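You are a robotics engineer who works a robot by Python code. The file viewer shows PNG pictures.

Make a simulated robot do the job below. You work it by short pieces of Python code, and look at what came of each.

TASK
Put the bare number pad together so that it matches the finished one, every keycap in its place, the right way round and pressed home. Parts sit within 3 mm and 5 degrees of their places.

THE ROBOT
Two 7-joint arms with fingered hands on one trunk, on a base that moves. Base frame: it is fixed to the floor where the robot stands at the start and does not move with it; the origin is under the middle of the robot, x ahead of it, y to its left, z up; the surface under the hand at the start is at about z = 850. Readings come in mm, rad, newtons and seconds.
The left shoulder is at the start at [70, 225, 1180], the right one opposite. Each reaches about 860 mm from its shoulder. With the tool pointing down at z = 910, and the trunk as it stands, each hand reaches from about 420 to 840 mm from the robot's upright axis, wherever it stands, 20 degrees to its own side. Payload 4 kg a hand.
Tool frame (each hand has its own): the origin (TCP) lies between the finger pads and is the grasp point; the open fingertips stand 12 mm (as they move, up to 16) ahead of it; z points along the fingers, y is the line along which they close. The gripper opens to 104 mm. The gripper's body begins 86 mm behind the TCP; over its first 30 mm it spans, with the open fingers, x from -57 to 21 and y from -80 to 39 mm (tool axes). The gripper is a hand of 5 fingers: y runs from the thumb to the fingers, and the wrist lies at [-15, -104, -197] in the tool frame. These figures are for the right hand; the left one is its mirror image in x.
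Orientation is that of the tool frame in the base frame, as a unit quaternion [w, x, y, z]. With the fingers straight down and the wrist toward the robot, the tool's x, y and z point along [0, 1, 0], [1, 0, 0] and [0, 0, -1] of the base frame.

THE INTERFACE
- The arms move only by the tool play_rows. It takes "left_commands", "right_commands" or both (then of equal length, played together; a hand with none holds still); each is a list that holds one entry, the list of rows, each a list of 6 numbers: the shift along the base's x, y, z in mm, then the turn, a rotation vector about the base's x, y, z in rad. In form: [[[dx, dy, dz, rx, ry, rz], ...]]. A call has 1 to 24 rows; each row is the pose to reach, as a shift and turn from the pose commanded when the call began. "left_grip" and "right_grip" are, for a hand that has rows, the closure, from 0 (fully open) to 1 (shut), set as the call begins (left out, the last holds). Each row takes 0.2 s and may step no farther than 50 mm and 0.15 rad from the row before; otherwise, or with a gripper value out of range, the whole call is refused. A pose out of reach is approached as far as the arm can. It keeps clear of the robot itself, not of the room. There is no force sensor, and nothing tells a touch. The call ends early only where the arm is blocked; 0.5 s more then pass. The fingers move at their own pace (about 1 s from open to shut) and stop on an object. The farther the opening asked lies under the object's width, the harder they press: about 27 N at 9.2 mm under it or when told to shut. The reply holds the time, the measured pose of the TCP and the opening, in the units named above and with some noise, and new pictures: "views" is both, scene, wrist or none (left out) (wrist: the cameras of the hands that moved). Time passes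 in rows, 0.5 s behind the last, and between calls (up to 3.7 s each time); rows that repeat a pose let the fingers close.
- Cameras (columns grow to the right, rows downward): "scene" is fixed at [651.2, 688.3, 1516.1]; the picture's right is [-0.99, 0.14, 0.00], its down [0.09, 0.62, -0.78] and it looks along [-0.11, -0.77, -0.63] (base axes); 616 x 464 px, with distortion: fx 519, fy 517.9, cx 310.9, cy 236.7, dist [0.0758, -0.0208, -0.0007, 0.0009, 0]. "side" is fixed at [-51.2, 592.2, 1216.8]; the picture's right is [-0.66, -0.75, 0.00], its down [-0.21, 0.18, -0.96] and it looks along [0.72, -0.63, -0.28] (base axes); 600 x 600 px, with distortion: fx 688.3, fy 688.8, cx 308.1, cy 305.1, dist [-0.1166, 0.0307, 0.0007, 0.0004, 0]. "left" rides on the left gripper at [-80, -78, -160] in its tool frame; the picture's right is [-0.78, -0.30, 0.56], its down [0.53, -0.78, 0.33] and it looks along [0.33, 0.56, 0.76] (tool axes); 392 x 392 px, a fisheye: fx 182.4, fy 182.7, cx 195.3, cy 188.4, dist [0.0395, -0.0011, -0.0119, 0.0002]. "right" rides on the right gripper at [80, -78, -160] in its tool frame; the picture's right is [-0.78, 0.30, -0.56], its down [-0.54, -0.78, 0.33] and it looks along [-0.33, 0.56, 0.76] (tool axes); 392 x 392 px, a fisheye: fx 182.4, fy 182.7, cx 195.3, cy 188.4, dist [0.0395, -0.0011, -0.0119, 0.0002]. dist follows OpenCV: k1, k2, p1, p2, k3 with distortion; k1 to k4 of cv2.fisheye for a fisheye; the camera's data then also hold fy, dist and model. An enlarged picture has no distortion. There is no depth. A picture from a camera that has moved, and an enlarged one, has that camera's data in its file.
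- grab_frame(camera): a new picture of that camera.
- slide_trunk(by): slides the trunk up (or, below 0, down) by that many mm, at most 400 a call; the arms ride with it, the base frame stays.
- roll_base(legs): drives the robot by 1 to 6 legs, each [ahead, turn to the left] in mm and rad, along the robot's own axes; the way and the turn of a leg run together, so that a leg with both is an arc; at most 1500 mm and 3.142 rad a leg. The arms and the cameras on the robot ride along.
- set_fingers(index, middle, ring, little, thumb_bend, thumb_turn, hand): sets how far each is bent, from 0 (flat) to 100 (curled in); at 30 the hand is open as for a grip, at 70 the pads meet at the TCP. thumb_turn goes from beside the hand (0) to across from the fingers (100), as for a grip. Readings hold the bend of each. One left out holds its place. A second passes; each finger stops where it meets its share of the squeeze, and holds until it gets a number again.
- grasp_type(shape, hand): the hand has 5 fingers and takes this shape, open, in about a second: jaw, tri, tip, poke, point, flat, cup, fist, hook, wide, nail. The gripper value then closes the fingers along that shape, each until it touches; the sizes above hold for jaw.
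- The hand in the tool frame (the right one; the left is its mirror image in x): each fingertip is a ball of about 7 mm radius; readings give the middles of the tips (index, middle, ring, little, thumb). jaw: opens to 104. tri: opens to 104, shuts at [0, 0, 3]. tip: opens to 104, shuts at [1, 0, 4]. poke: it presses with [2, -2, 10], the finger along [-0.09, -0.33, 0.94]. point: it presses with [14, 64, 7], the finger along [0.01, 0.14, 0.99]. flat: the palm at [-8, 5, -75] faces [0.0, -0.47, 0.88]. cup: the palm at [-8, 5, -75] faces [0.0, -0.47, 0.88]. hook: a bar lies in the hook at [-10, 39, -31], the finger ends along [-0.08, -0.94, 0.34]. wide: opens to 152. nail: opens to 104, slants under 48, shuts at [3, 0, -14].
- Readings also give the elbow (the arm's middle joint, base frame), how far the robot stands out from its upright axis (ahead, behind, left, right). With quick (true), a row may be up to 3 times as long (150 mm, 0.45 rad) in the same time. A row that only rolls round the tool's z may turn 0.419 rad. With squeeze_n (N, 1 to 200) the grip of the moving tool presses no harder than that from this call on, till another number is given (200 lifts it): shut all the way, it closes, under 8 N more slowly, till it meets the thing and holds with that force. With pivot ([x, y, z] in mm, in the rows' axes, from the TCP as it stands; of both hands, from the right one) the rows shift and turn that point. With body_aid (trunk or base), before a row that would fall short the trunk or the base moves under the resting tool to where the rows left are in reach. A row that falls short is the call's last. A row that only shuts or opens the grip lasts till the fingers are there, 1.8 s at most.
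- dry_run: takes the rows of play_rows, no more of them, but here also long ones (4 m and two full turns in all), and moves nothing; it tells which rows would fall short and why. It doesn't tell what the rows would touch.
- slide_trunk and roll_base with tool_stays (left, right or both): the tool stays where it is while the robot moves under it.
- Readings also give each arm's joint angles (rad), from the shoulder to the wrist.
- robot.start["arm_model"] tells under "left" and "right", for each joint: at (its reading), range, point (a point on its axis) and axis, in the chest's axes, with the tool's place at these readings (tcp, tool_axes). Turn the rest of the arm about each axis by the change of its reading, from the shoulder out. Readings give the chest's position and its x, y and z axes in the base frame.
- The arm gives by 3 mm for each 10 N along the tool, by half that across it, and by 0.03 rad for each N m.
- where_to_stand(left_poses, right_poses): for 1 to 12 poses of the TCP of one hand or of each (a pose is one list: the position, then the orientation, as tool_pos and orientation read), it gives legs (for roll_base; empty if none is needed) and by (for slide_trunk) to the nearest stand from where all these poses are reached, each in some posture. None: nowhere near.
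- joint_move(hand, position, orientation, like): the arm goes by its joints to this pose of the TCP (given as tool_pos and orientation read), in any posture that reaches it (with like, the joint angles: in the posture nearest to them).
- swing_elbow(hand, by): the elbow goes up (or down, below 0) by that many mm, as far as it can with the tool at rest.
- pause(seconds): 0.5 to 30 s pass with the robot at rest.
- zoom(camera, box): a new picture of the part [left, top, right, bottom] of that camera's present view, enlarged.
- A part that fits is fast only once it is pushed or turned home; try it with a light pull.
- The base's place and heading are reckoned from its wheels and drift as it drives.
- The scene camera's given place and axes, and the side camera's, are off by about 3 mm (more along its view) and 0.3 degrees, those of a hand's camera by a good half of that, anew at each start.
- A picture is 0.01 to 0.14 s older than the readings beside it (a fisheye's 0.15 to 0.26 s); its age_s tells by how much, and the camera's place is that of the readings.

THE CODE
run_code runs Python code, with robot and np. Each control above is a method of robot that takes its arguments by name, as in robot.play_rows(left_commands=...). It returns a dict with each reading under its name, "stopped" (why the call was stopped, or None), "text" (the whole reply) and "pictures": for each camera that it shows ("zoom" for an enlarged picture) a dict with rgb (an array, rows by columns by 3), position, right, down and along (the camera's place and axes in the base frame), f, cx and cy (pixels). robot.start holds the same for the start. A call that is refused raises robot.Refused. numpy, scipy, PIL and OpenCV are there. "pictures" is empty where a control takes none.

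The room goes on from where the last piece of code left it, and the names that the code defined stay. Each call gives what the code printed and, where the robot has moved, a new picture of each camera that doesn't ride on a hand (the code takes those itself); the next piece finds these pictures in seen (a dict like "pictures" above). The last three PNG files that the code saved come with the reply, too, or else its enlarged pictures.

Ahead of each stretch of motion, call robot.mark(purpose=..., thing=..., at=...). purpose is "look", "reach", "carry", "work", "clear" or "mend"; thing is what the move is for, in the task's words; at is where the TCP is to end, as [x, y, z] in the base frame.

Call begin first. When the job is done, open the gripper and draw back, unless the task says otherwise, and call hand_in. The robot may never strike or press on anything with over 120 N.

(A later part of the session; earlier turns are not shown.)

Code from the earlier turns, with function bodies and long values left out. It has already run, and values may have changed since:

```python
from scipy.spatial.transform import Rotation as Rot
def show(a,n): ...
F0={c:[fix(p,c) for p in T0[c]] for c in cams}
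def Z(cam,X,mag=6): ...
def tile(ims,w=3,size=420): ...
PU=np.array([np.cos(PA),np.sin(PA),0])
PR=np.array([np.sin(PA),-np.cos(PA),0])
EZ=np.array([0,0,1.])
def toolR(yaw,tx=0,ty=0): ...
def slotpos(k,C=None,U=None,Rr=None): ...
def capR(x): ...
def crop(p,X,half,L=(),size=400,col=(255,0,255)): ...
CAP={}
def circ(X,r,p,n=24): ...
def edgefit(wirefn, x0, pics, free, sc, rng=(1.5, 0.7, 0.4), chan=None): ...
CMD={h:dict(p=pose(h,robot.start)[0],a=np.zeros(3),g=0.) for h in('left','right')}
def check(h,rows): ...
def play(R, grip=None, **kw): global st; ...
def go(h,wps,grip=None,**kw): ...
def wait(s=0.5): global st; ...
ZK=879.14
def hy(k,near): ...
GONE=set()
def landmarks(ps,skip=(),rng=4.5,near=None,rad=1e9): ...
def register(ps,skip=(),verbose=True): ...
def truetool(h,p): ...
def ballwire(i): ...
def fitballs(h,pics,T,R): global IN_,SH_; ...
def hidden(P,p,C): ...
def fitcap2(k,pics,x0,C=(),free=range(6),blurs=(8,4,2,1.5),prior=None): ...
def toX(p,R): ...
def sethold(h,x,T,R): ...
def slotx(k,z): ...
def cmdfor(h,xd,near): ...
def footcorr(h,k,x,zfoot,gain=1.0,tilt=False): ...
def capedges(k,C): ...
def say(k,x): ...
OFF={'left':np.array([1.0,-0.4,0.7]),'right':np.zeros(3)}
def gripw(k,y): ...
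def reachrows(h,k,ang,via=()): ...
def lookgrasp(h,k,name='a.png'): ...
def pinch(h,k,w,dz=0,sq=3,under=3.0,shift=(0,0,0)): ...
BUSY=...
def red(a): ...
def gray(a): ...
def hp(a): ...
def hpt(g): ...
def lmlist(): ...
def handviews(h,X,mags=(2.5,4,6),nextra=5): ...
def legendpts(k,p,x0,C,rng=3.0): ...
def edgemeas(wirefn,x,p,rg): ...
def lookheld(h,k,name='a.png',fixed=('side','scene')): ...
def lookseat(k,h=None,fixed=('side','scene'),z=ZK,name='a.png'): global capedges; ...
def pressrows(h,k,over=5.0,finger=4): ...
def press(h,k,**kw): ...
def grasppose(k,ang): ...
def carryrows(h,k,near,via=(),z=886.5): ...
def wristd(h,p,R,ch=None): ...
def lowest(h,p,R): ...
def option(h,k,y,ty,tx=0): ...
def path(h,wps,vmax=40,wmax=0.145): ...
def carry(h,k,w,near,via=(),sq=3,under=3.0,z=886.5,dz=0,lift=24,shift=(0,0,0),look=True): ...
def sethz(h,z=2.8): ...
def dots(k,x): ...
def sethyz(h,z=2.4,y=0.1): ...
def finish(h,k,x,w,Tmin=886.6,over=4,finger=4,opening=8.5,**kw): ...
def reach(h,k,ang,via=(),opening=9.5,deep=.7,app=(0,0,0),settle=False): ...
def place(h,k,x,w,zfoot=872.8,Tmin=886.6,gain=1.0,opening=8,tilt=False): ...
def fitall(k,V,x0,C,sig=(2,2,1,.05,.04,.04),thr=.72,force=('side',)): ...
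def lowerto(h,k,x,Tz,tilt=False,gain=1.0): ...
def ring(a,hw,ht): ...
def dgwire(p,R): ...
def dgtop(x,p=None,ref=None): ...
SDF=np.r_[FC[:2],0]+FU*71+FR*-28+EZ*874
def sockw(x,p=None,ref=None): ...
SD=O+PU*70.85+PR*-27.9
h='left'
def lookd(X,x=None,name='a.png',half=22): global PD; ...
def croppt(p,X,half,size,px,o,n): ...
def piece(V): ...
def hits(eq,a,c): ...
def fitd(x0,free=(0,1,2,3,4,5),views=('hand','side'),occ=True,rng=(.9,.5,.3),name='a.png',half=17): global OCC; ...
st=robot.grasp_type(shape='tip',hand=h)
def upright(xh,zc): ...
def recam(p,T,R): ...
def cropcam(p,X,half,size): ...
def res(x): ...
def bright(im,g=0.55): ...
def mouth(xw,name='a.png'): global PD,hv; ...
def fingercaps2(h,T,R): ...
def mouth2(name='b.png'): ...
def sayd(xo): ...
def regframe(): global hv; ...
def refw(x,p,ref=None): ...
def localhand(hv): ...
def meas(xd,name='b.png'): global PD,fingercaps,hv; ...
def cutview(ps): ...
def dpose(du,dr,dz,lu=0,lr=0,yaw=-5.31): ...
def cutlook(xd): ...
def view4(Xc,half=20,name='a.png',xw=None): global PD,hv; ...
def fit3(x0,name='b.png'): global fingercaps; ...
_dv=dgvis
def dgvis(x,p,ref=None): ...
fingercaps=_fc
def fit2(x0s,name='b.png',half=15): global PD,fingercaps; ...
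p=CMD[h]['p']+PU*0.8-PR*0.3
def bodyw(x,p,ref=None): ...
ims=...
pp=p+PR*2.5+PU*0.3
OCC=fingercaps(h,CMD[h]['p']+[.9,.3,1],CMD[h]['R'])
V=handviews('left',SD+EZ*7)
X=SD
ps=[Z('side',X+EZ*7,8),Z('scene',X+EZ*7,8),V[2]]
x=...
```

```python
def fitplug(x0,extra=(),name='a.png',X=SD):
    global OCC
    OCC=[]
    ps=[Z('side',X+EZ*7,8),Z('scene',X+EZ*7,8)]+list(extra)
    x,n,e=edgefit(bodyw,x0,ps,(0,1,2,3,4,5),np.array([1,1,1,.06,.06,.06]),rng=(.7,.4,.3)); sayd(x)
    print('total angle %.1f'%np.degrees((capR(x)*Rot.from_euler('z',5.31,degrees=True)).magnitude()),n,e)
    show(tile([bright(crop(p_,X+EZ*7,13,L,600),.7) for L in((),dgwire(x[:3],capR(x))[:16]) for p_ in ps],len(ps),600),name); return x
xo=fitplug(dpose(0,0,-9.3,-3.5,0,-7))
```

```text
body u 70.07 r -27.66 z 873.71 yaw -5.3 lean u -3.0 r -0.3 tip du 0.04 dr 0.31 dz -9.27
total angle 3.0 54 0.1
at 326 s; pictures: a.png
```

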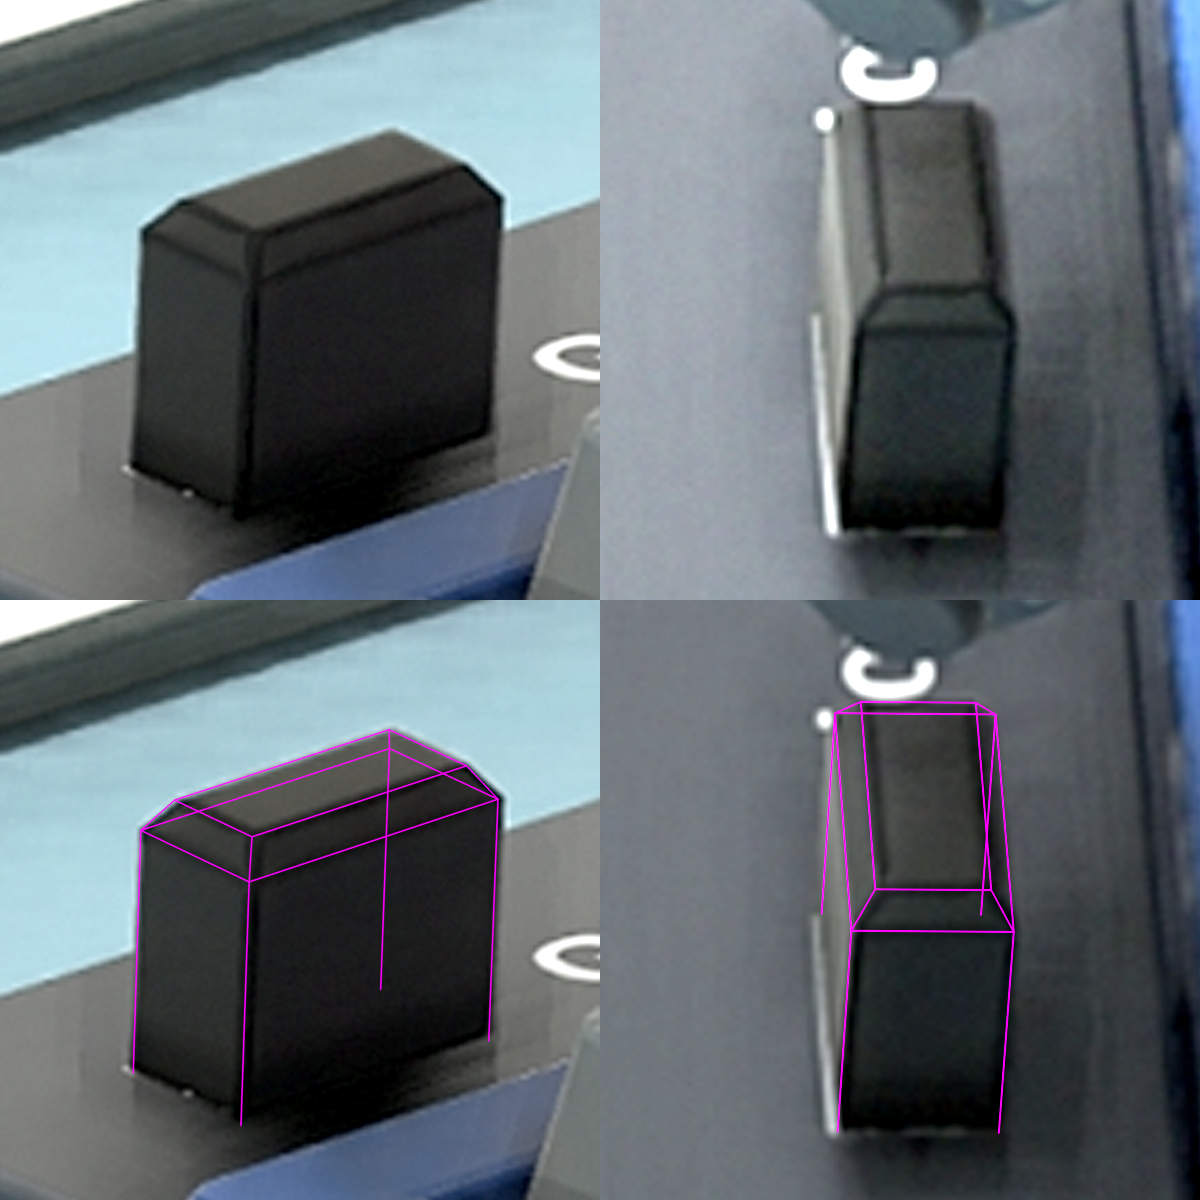

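```python
aV=np.array([-95.3,0,0.]); RV=toolR(*aV)
tgt=SD+PU*0.1+PR*0.3+EZ*(880.1-867.5+8.5)
q=tgt-RV.apply([0,-11.3,3.0])-np.array([0.5,0.1,1.3]); print(q)
robot.mark(purpose='work',thing='USB plug',at=q.round().tolist())
wps=[(q+EZ*13,aV),(q+EZ*3.5,aV,10)]
assert check(h,path(h,wps))
go(h,wps); wait()
V=handviews(h,SD+EZ*13); T,R=truetool(h,V[2]); print('off',(T-CMD[h]['p']).round(2))
ft=np.array(st[h+'_fingertips']); b=R.apply(ft[4])+T; print(ft[4],'thumb u %.1f r %.1f z %.1f'%((b-SD)@PU,(b-SD)@PR,b[2]))
X=SD+EZ*16
show(tile([bright(crop(p_,X,18,circ(b,7.8,p_),520),.75) for p_ in(V[2],Z('side',X,7),Z('scene',X,7))],3,520),'a.png')
```

```text
[542.47162761 -68.37539172 890.3       ]
rows 7 sign 47 wall 242 every row is in reach
left t 327.7 [541.5 -67.5 893.3] err [-1.   0.9 -0.5] [-0.11  0.01  0.26] w 4.5 idx [-1.8  9.8  5. ] th [  0.1 -10.    2.6]
reg n 16 [ 0.95 -1.97  0.5 ] [ 0.13 -0.05 -0.02] rms 0.03
off [-0.07  0.55  1.49]
[  0.1 -10.    2.6] thumb u -0.5 r 1.2 z 892.7
at 328 s; pictures: scene, side, a.png
```

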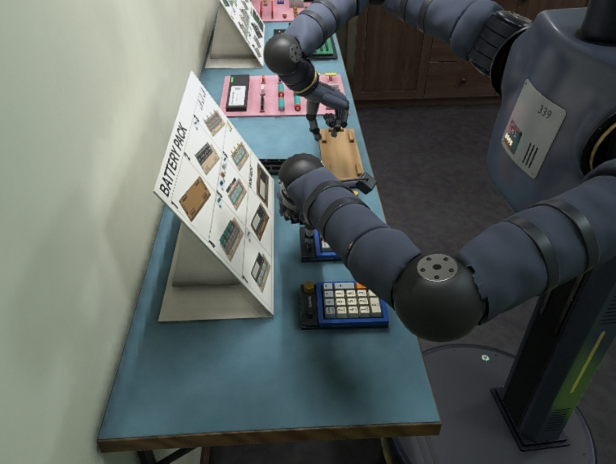

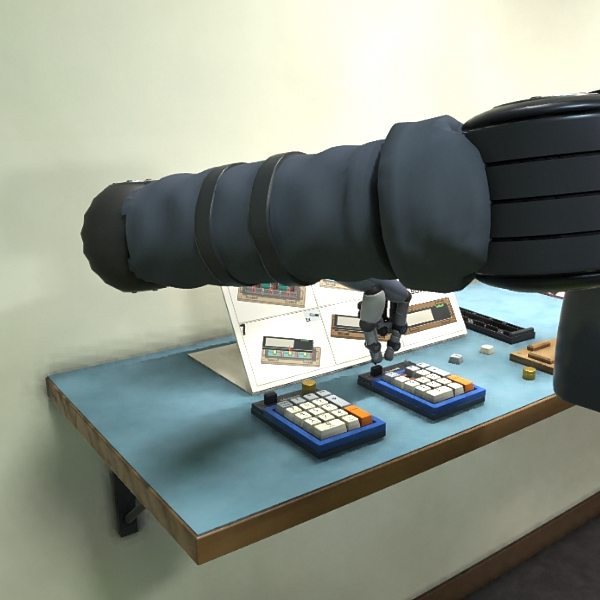

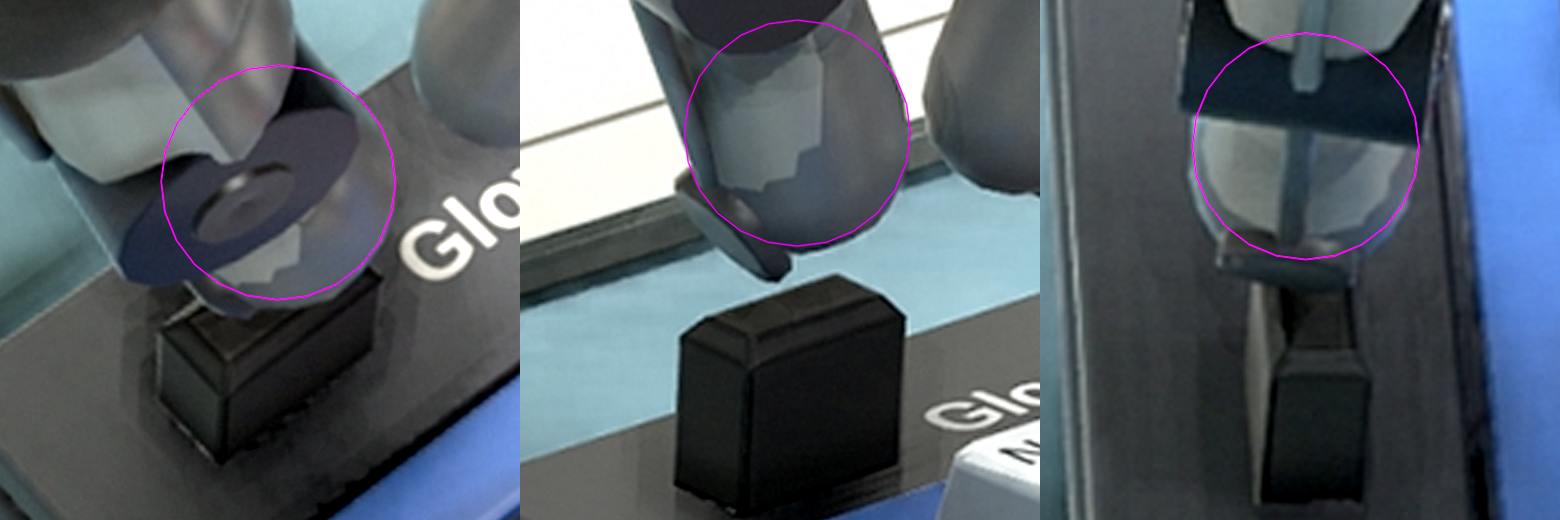

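```python
p=CMD[h]['p']+PR*1.2-PU*0.3
go(h,[(p-EZ*3,None,3),(p-EZ*10+PU*.8,None,3.5),(p-EZ*10+PU*.8,None),(p-EZ*3+PU*.8,None,7),(p+EZ*14+PU*.8,None,17)])
xo=fitplug(dpose(0,0,-9.3,-1,0,-6))
```

```text
left t 330.3 [542.8 -68.3 907.3] err [-0.1  1.3 -0.5] [-0.13 -0.34  0.49] w 4.7 idx [-1.8  9.8  5. ] th [  0.6 -10.7   2.4]
body u 70.44 r -27.23 z 873.56 yaw -4.4 lean u -2.0 r 0.2 tip du 0.13 dr 0.63 dz -9.43
total angle 2.2 54 0.07
at 330 s; pictures: scene, side, a.png
```

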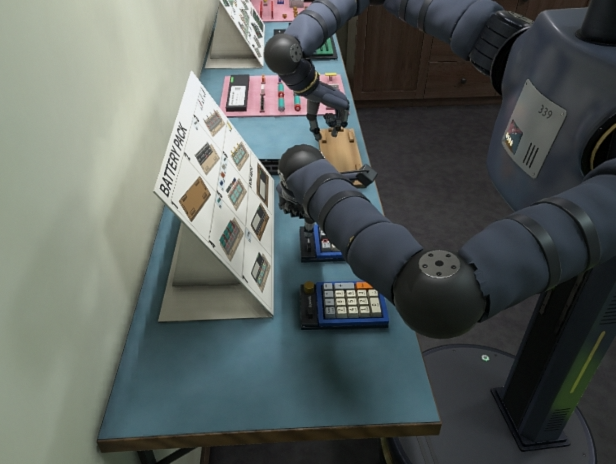

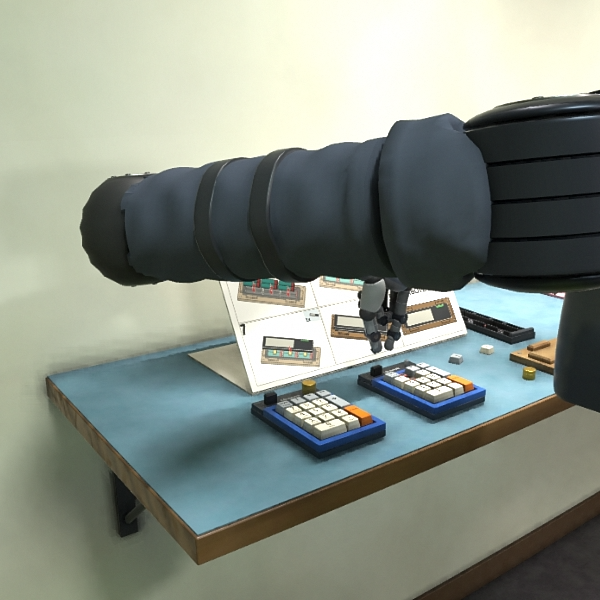

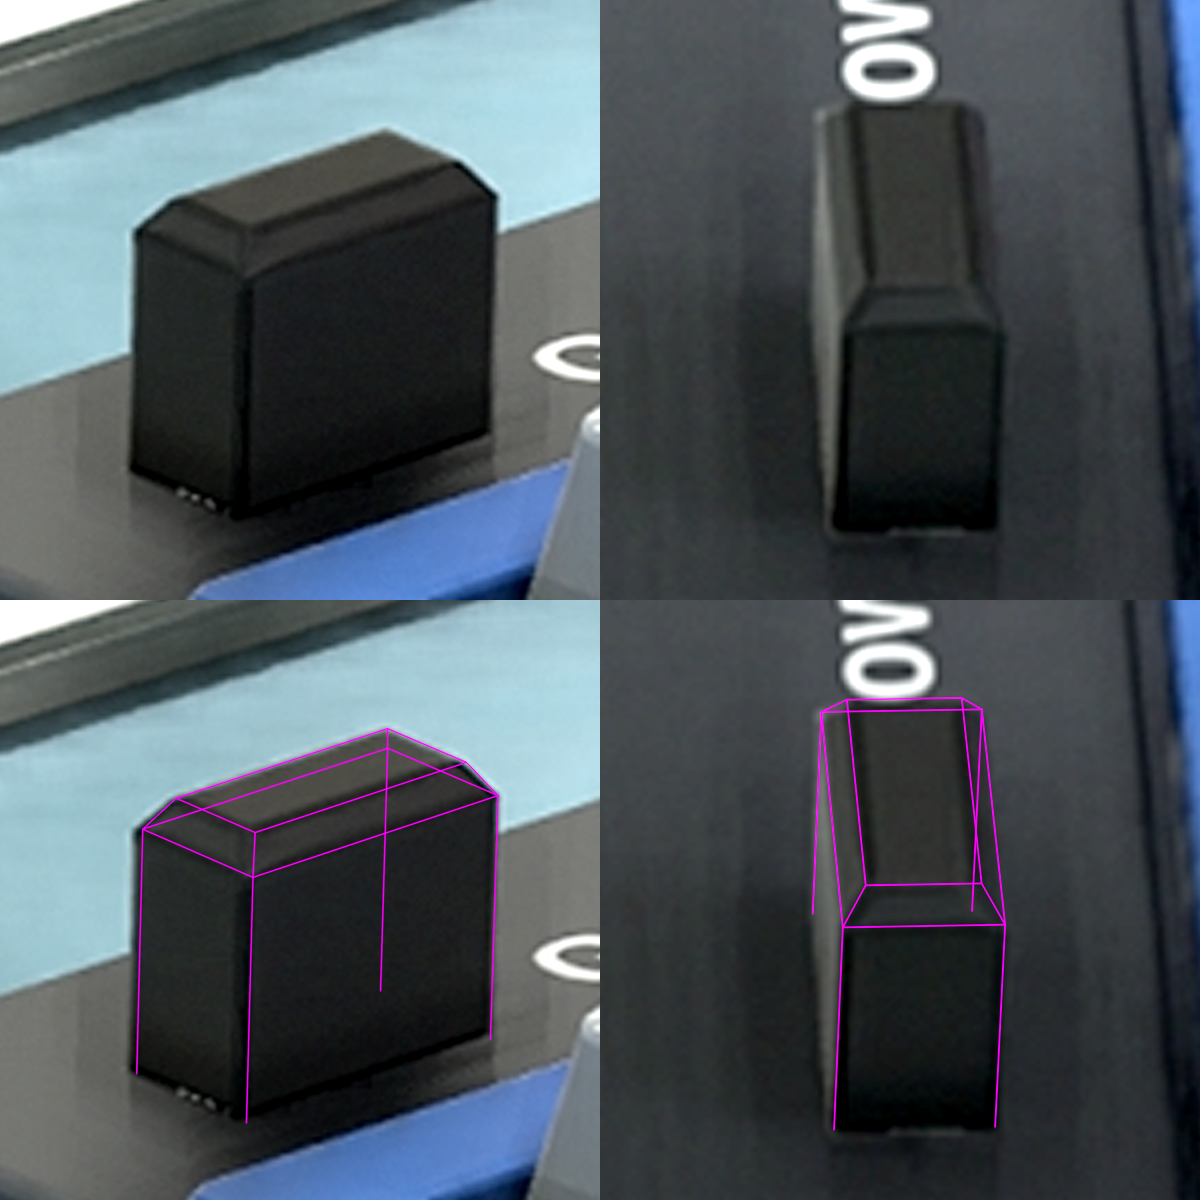

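```python
for k in('Num','0','Enter','7'): lookseat(k,name=None)
print(CAP['/'],CAP['8'],GONE,BUSY)
```

```text
Num foot du 0.04 dr -0.02 z 869.12 top z 879.12 yaw -0.7 tilt [ 0.  -0.1]
{'side': 0.96, 'scene': 0.98} 0.06
0 foot du 0.06 dr -0.04 z 869.17 top z 879.17 yaw 0.1 tilt [-0.  0.]
{'side': 0.87, 'scene': 0.04} 0.01
Enter foot du 0.07 dr -0.05 z 869.17 top z 879.17 yaw -0.1 tilt [ 0. -0.]
{'side': 0.87, 'scene': 0.11} 0.02
7 foot du 0.05 dr -0.05 z 869.17 top z 879.17 yaw 0.3 tilt [-0.  0.]
{'side': 0.92, 'scene': 0.14} 0.03
[ 526.52361445 -214.38740085  861.2           3.42123789    0.
    0.        ] [ 5.19169076e+02 -2.83900819e+02  8.61200000e+02  8.10248998e-02
  0.00000000e+00  0.00000000e+00] {'0', '-', 'Del', '9', '*', 'Num', '2', '4', '3', 'Enter', '5', '1', '7', '6', '+'} set()
at 330 s; pictures: 1684_zoom.png, 1685_zoom.png, 1686_zoom.png
```

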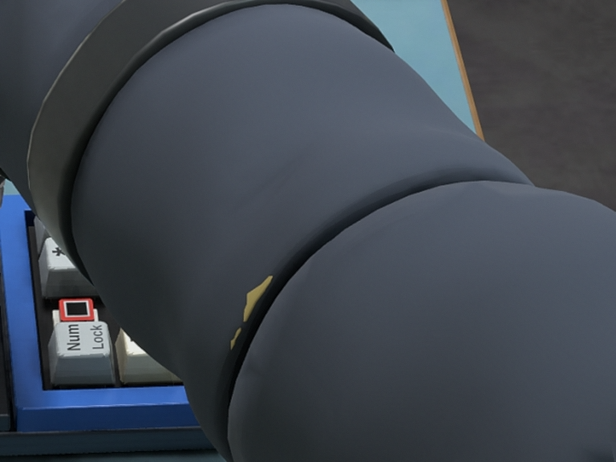

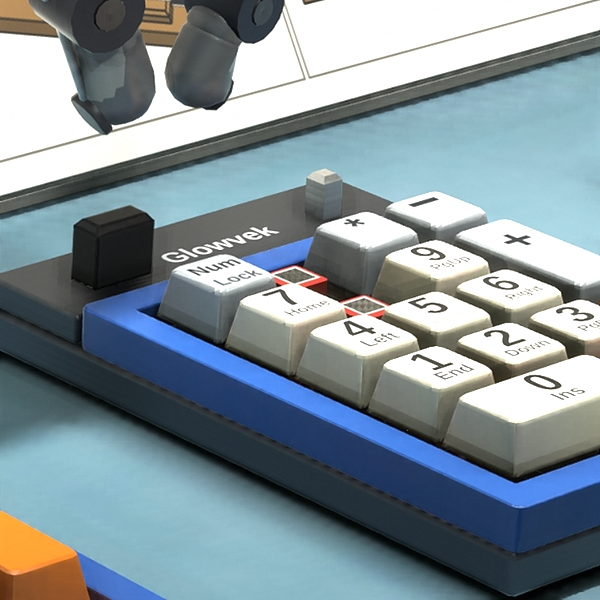

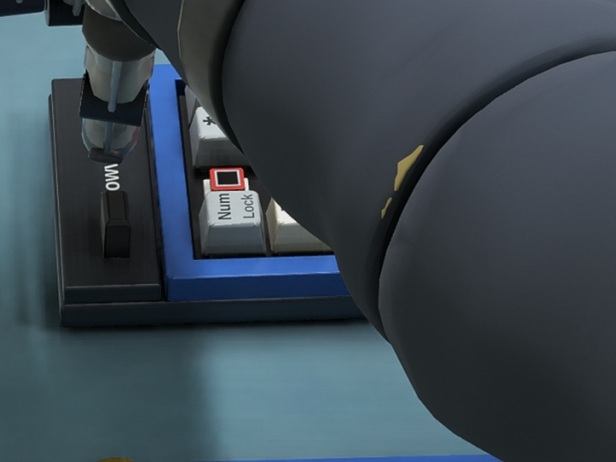

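```python
k='/'; ang=(hy(k,-163),0,0); print(option('right',k,ang[0],0))
rl=path('left',[(CMD['left']['p']+[-10,25,22],None,25),(np.array([450,200,940.]),(-100,0,0))]); check('left',rl)
h='right'; w=gripw(k,ang[0]); g=grasppose(k,ang)-OFF[h]-EZ*.7
rr=path(h,[(g+EZ*30,ang,30),(g+EZ*14,ang,20),(g+EZ*5,ang,10),(g+EZ*1,ang,4),(g,ang,1)]); print(len(rl),len(rr),w)
assert check(h,rr)
robot.mark(purpose='reach',thing='keycap /',at=grasppose(k,ang).round().tolist())
play({'left':rl,'right':rr},{'left':40,'right':w+9.5}); wait()
T,R=lookgrasp(h,k); print('cap rel TCP',(CAP[k][:3]-T).round(2),'wanted',(CAP[k][:3]-grasppose(k,ang)).round(2))
```

```text
/ y-164 ty0: sign 25 wall 168 d 491 low 17 -> y-5 sign 75 d 311
rows 9 sign 65 wall 247 every row is in reach
9 10 14.6
rows 10 sign 25 wall 169 every row is in reach
left t 332.8 [449.6 200.  941.2] err [-0.4  0.   1.2] [-0.46  0.04  0.36] w 38.3 idx [ 0.4 27.   4.6] th [ -0.3 -27.3   2.9]
right t 332.8 [ 525.7 -214.1  861.9] err [ 1.   1.2 -0.5] [-0.09  0.07  0.24] w 21.8 idx [-0.6 20.3  4. ] th [  0.3 -20.1   3.1]
reg n 2 [ 0.43 -0.33 -0.98] [ 0.05 -0.03  0.14] rms 0.01
/ T-cmd [1.8  1.31 1.71] Tz 864.11 cap in tool [0.39 0.15 2.91] moved [-0.05 -0.    0.  ] [0.91] [1.0]
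cap rel TCP [-0.   -0.41 -2.91] wanted [ 0.3  0.4 -2.7]
at 333 s; pictures: scene, side, a.png
```

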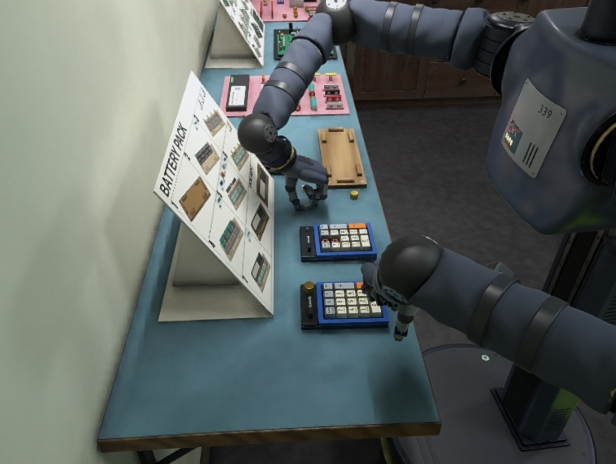

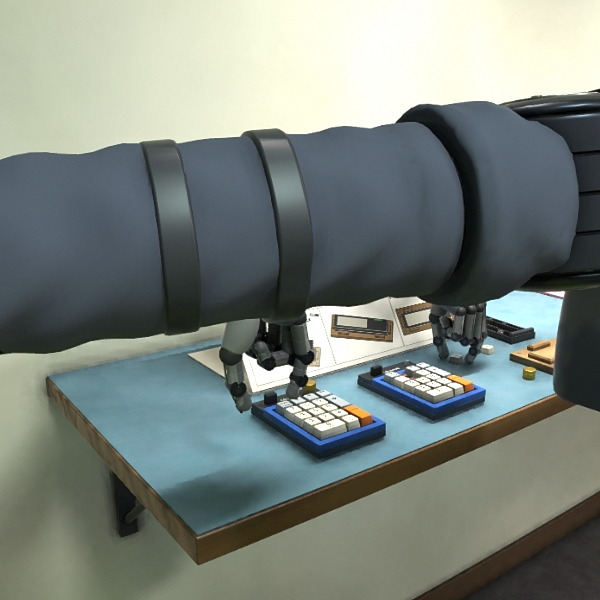

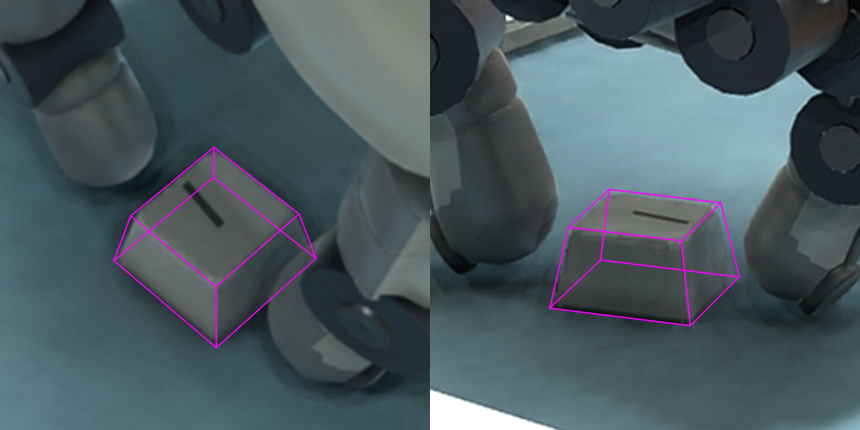

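```python
sethyz(h,2.4,0)
x=carry(h,k,w,-5,via=[(np.array([505,-165,910.]),(-105,0,0))],z=887.2,dz=-0.4,sq=2,under=2.8)
```

```text
rows 24 sign 28 wall 168 every row is in reach
right t 334.2 [ 525.3 -213.9  861.9] err [ 0.6  1.4 -0.1] [-0.18  0.14  0.24] w 13.9 idx [ 0.5 13.   3.4] th [ -0.2 -13.7   2.8]
right t 339.3 [507.5 -71.5 888.5] err [-0.5  1.4 -0.5] [-0.09 -0.15  0.26] w 13.8 idx [ 0.5 13.   3.4] th [ -0.2 -13.7   2.8]
reg n 14 [-1.27 -0.83  0.11] [-0.01  0.09  0.1 ] rms 0.03
/ foot du -1.09 dr 0.56 z 877.25 top z 887.24 yaw 1.4 tilt [-1.6  1.5]
{'right': (0.92, 12), 'side': (0.94, 11), 'scene': (0.92, 10)} 0.69 | T [508.44 -72.46 890.33] T-cmd [0.46 0.43 1.33] in tool [0.33 0.17 3.1 ]
at 340 s; pictures: scene, side, a.png
```

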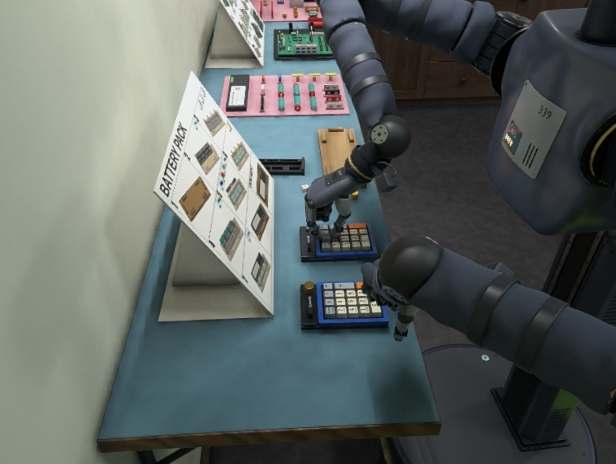

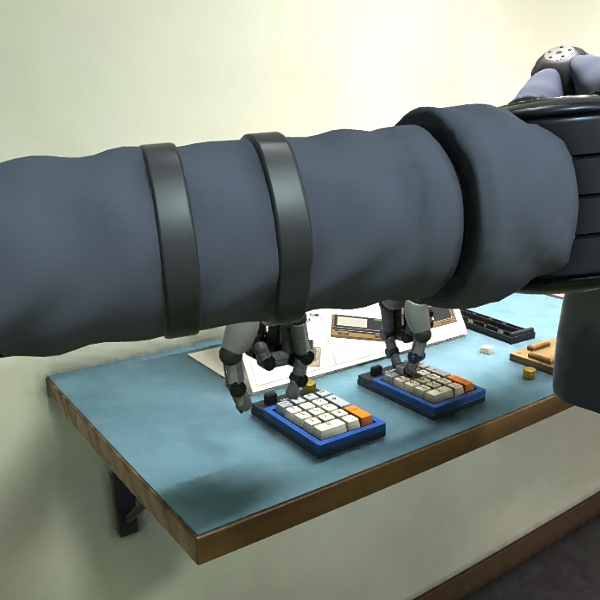

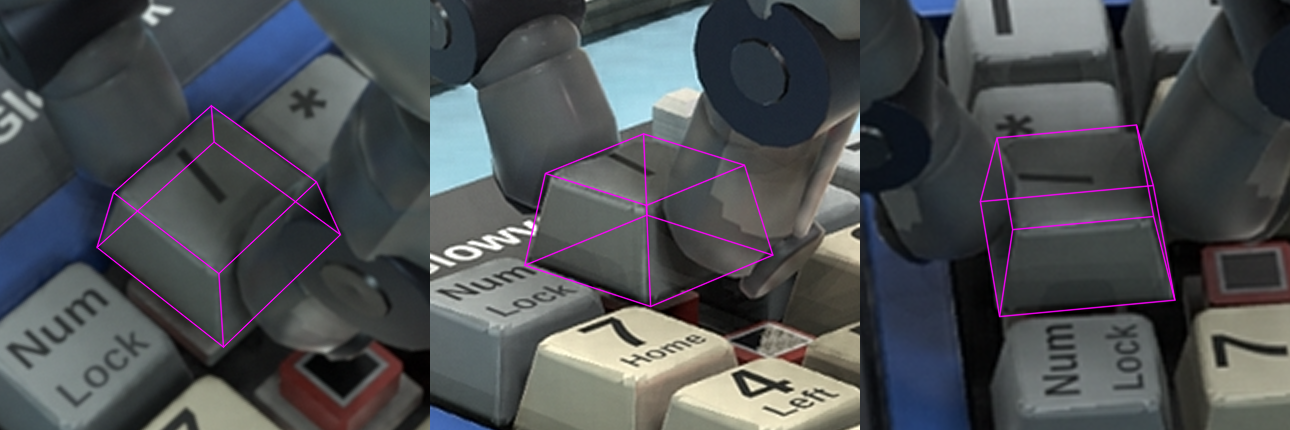

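```python
x=finish(h,k,x,w,Tmin=887,opening=7.5,over=4.5,finger=4)
```

```text
right t 340.6 [509.9 -71.6 886.5] err [0.8 0.8 0.8] [-0.09 -0.15  0.17] w 13.8 idx [ 0.5 13.   3.4] th [ -0.2 -13.7   2.8]
right t 341.9 [509.7 -71.6 886.5] err [0.6 0.8 0.8] [-0.09 -0.15  0.33] w 22.1 idx [-0.2 17.9  3.8] th [ -0.5 -18.6   2.6]
reg n 13 [-0.67 -0.93  0.34] [0.05 0.09 0.07] rms 0.03
/ foot du 0.25 dr 0.14 z 868.71 top z 878.71 yaw -0.6 tilt [-0.  -0.1]
{'right': 0.94, 'side': 0.94, 'scene': 0.94} 0.22
right t 343.6 [527.8 -73.4 895.4] err [-0.3  1.5  0.8] [-0.08  0.01  0.24] w 19.4 idx [-0.2 17.9  3.8] th [ -0.5 -18.6   2.6]
reg n 13 [ 1.65 -1.06 -1.9 ] [0.05 0.03 0.06] rms 0.03
/ foot du 0.03 dr -0.03 z 869.15 top z 879.15 yaw -0.1 tilt [ 0. -0.]
{'right': None, 'side': 0.91, 'scene': 0.59} 0.01
CLICKED /
at 344 s; pictures: scene, side, a.png
```

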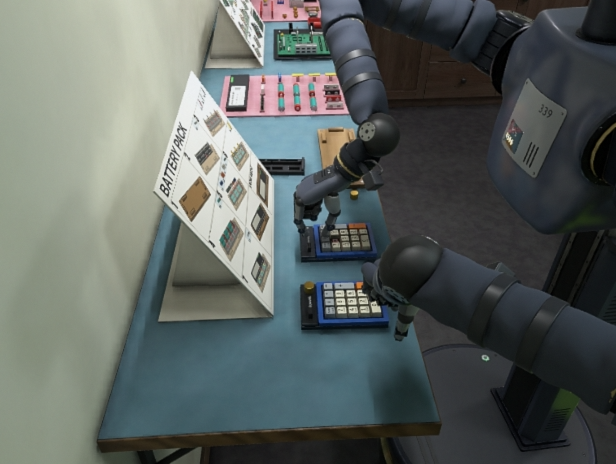

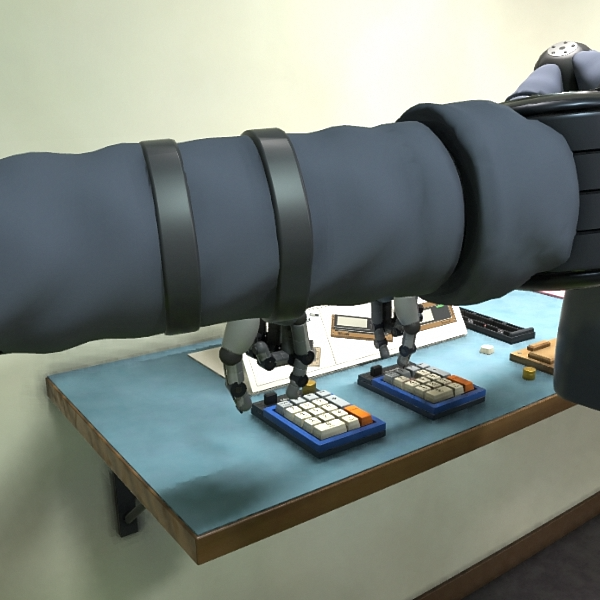

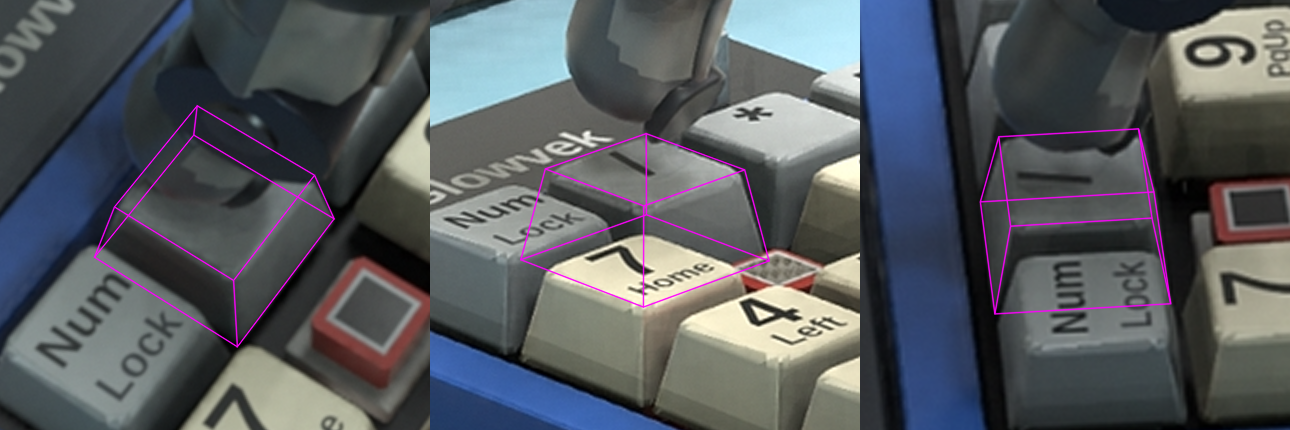

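```python
for kk in('6','5','4','1','2','3','9','Del'): lookseat(kk,name=None)
k='8'
for y in(hy(k,4),hy(k,-85)): print(option('right',k,y,0))
show(crop(Z('scene',slotpos('6')+EZ*ZK,7),slotpos('6')+EZ*ZK,35,(),700),'a.png')
```

```text
6 foot du 0.00 dr -0.14 z 869.23 top z 879.23 yaw 1.4 tilt [0.1 0.2]
{'side': 0.91, 'scene': 0.92} 0.15
5 foot du 0.04 dr -0.02 z 869.13 top z 879.13 yaw -0.0 tilt [-0. -0.]
{'side': 0.91, 'scene': 0.91} 0.02
4 foot du 0.02 dr -0.02 z 869.12 top z 879.12 yaw 0.0 tilt [0. 0.]
{'side': 0.93, 'scene': 0.93} 0.01
1 foot du -0.00 dr -0.05 z 869.15 top z 879.15 yaw 0.5 tilt [-0.   0.1]
{'side': 0.93, 'scene': 0.94} 0.05
2 foot du 0.02 dr -0.05 z 869.16 top z 879.16 yaw -0.0 tilt [0. 0.]
{'side': 0.93, 'scene': 0.94} 0.02
3 foot du 0.05 dr 0.00 z 869.10 top z 879.10 yaw -0.0 tilt [0. 0.]
{'side': 0.92, 'scene': 0.92} 0.07
9 foot du 0.03 dr -0.12 z 869.21 top z 879.21 yaw -0.1 tilt [0. 0.]
{'side': 0.91, 'scene': 0.92} 0.07
Del foot du -0.01 dr -0.09 z 869.16 top z 879.16 yaw -0.3 tilt [ 0. -0.]
{'side': 0.9, 'scene': 0.91} 0.03
8 y5 ty0: sign 36 wall 261 d 305 low 17 -> y-5 sign 92 d 296
8 y-85 ty0: sign 55 wall 212 d 370 low 17 -> y-95 sign 103 d 436
at 344 s; pictures: a.png
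```

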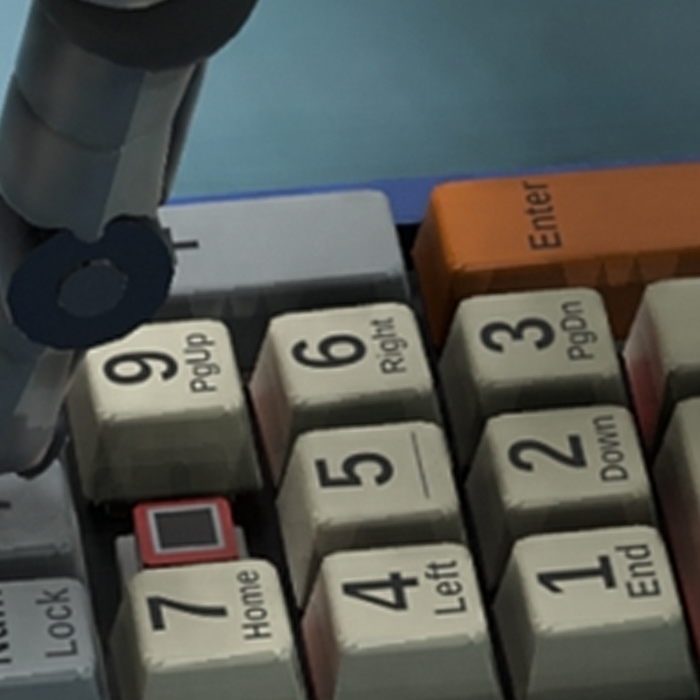

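```python
k='8'; ang=(hy(k,4),0,0); OFF[h]=np.array([1.0,0.6,1.4])
p=CMD[h]['p']
w=reach(h,k,ang,[(p+[-3,-14,12],None,20),(np.array([520,-200,905.]),(1,0,0),44)],app=(0,10,0),deep=.9,settle=True)
```

```text
rows 10 sign 36 wall 262 every row is in reach
right t 345.8 [ 519.7 -283.3  863.5] err [1.2 0.9 1.9] [ 0.26 -0.39  0.14] w 21.5 idx [-0.1 18.1  3.8] th [ -0.2 -20.5   3.4]
reg n 1 [-1.16 -1.02 -0.07] [-0.02  0.02 -0.02] rms 0.00
8 T-cmd [0.84 0.36 1.96] Tz 863.56 cap in tool [-0.09 -0.21  2.35] moved [ 0.04 -0.02  0.  ] [0.88] [1.0]
cap rel TCP [-0.22 -0.09 -2.36] wanted [-0.37 -0.33 -2.7 ]
at 346 s; pictures: scene, side, a.png
```

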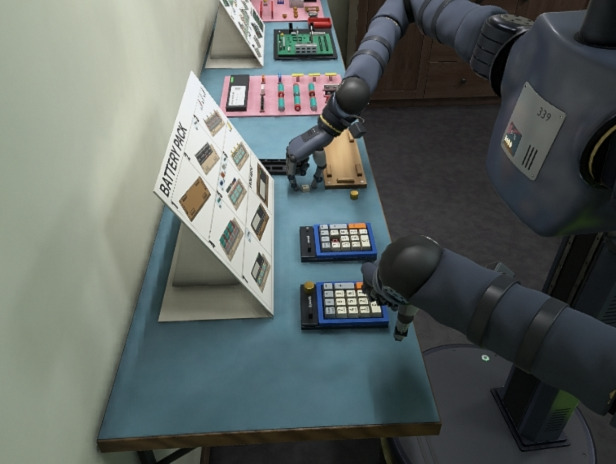

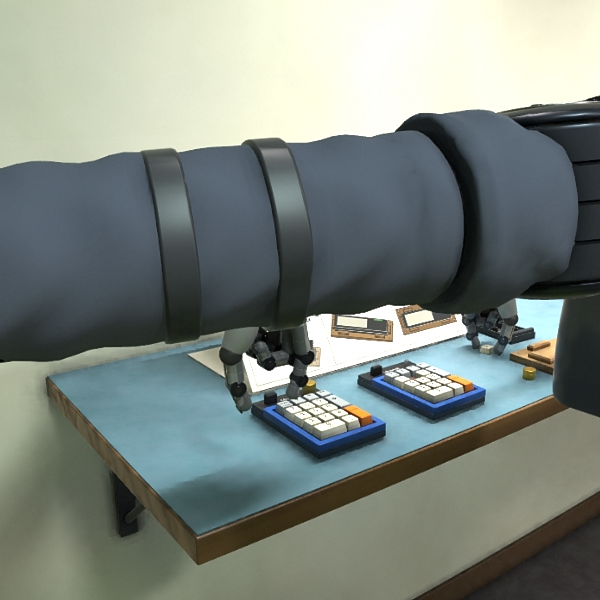

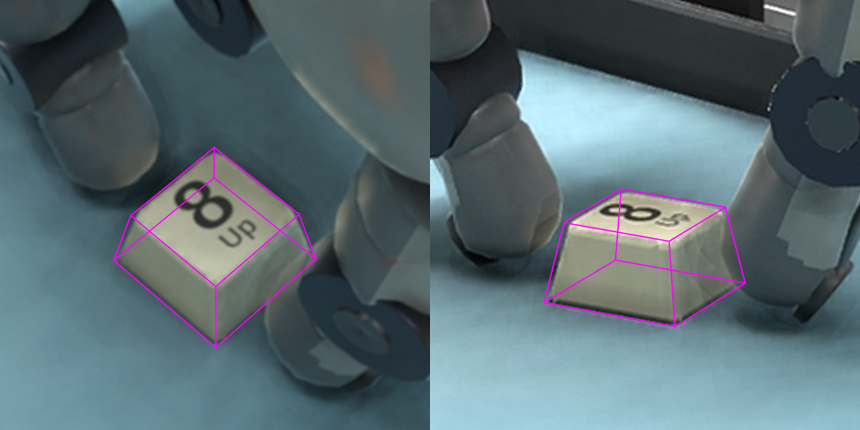

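```python
sethyz(h,2.4,0); OFF[h]=np.array([0.6,0.5,1.4])
x=carry(h,k,w,-5,via=[(np.array([510,-215,908.]),(0,0,0))],z=891.0,dz=0.2,sq=2,under=2.8)
```

```text
rows 12 sign 37 wall 262 every row is in reach
right t 347.4 [ 519.5 -283.3  863.1] err [1.  0.9 1.3] [ 0.26 -0.39  0.14] w 13.0 idx [ 0.7 12.1  3.7] th [  0.3 -15.4   3.5]
right t 350.1 [489.8 -68.  892.2] err [-0.2  2.7  0. ] [ 0.05 -0.1   0.54] w 13.0 idx [ 0.2 11.3  3.7] th [  0.3 -15.4   3.5]
reg n 17 [ 0.79 -1.18 -0.33] [-0.02  0.13  0.02] rms 0.04
8 foot du -1.78 dr -0.35 z 881.15 top z 891.14 yaw 2.0 tilt [-0.9  1.2]
{'right': (0.9, 12), 'side': (0.9, 10), 'scene': (0.91, 14)} 0.74 | T [490.46 -69.62 893.81] T-cmd [0.47 1.04 1.61] in tool [-0.09 -1.42  2.64]
at 351 s; pictures: scene, side, a.png
```

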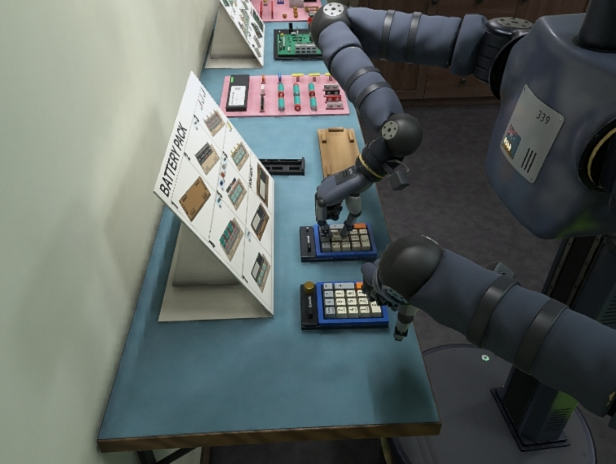

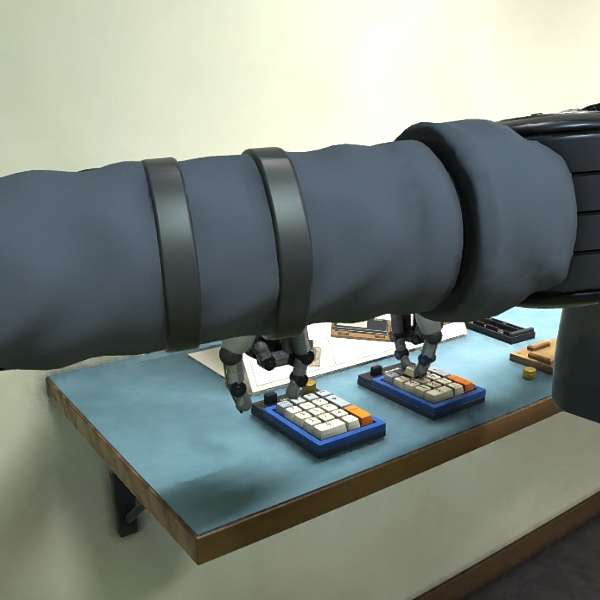

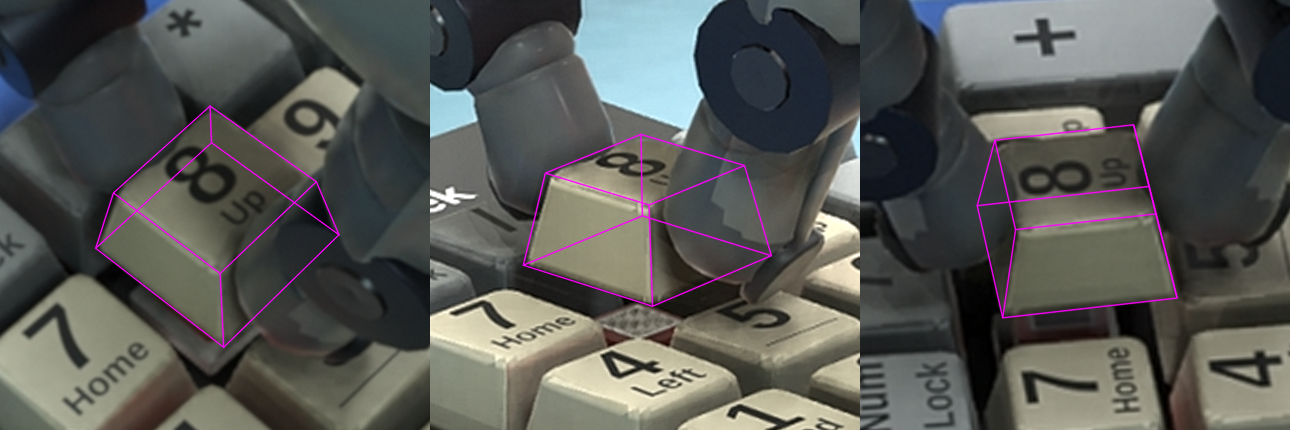

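```python
import inspect
robot.mark(purpose='carry',thing='keycap 8',at=[491,-71,890])
x=lowerto(h,k,x,891.9)
```

```text
right t 351.2 [492.3 -68.8 890.2] err [ 0.6  2.4 -0.1] [-0.01 -0.01  0.42] w 13.0 idx [ 0.2 11.3  3.7] th [  0.3 -15.4   3.5]
reg n 15 [-0.48 -1.    0.74] [0.09 0.2  0.14] rms 0.03
8 foot du -0.49 dr 0.09 z 879.08 top z 889.07 yaw 0.1 tilt [-1.6  0.3]
{'right': (0.91, 11), 'side': (0.89, 9), 'scene': (0.91, 11)} 0.69 | T [491.49 -70.02 891.72] T-cmd [-0.2   1.2   1.42] in tool [-0.15 -1.34  2.62]
at 352 s; pictures: scene, side, a.png
```

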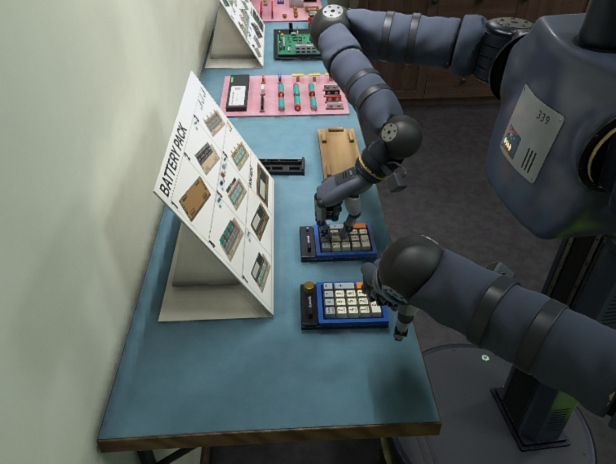

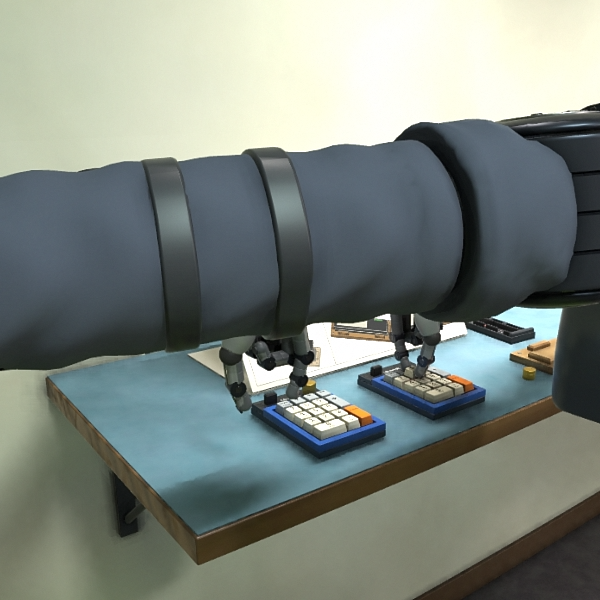

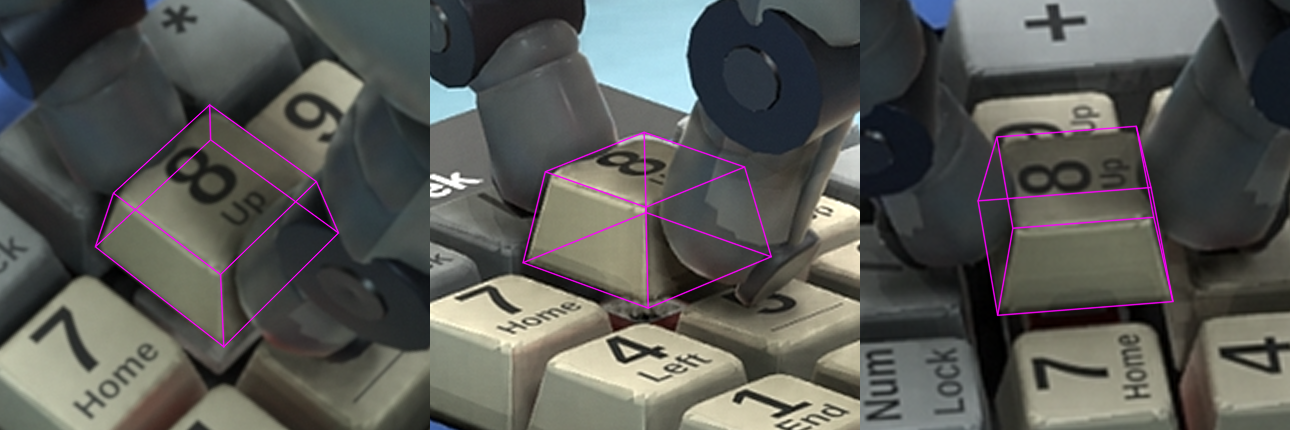

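```python
p=CMD[h]['p']+PU*0.45-PR*0.1-EZ*0.8
go(h,[(p,None)]); wait(); x=lookheld(h,k)
```

```text
right t 352.2 [491.9 -68.  889.4] err [-0.3  3.2 -0.1] [ 0.06 -0.1   0.42] w 13.1 idx [ 0.2 11.3  3.7] th [  0.3 -15.4   3.5]
reg n 17 [-1.42 -1.04 -0.18] [0.02 0.07 0.01] rms 0.04
8 foot du 0.48 dr -0.08 z 878.45 top z 888.44 yaw 0.7 tilt [-1.2  0.2]
{'right': (0.9, 13), 'side': (0.89, 11), 'scene': (0.9, 11)} 0.62 | T [492.52 -70.04 891.2 ] T-cmd [0.37 1.11 1.7 ] in tool [-0.14 -1.43  2.73]
at 353 s; pictures: scene, side, a.png
```

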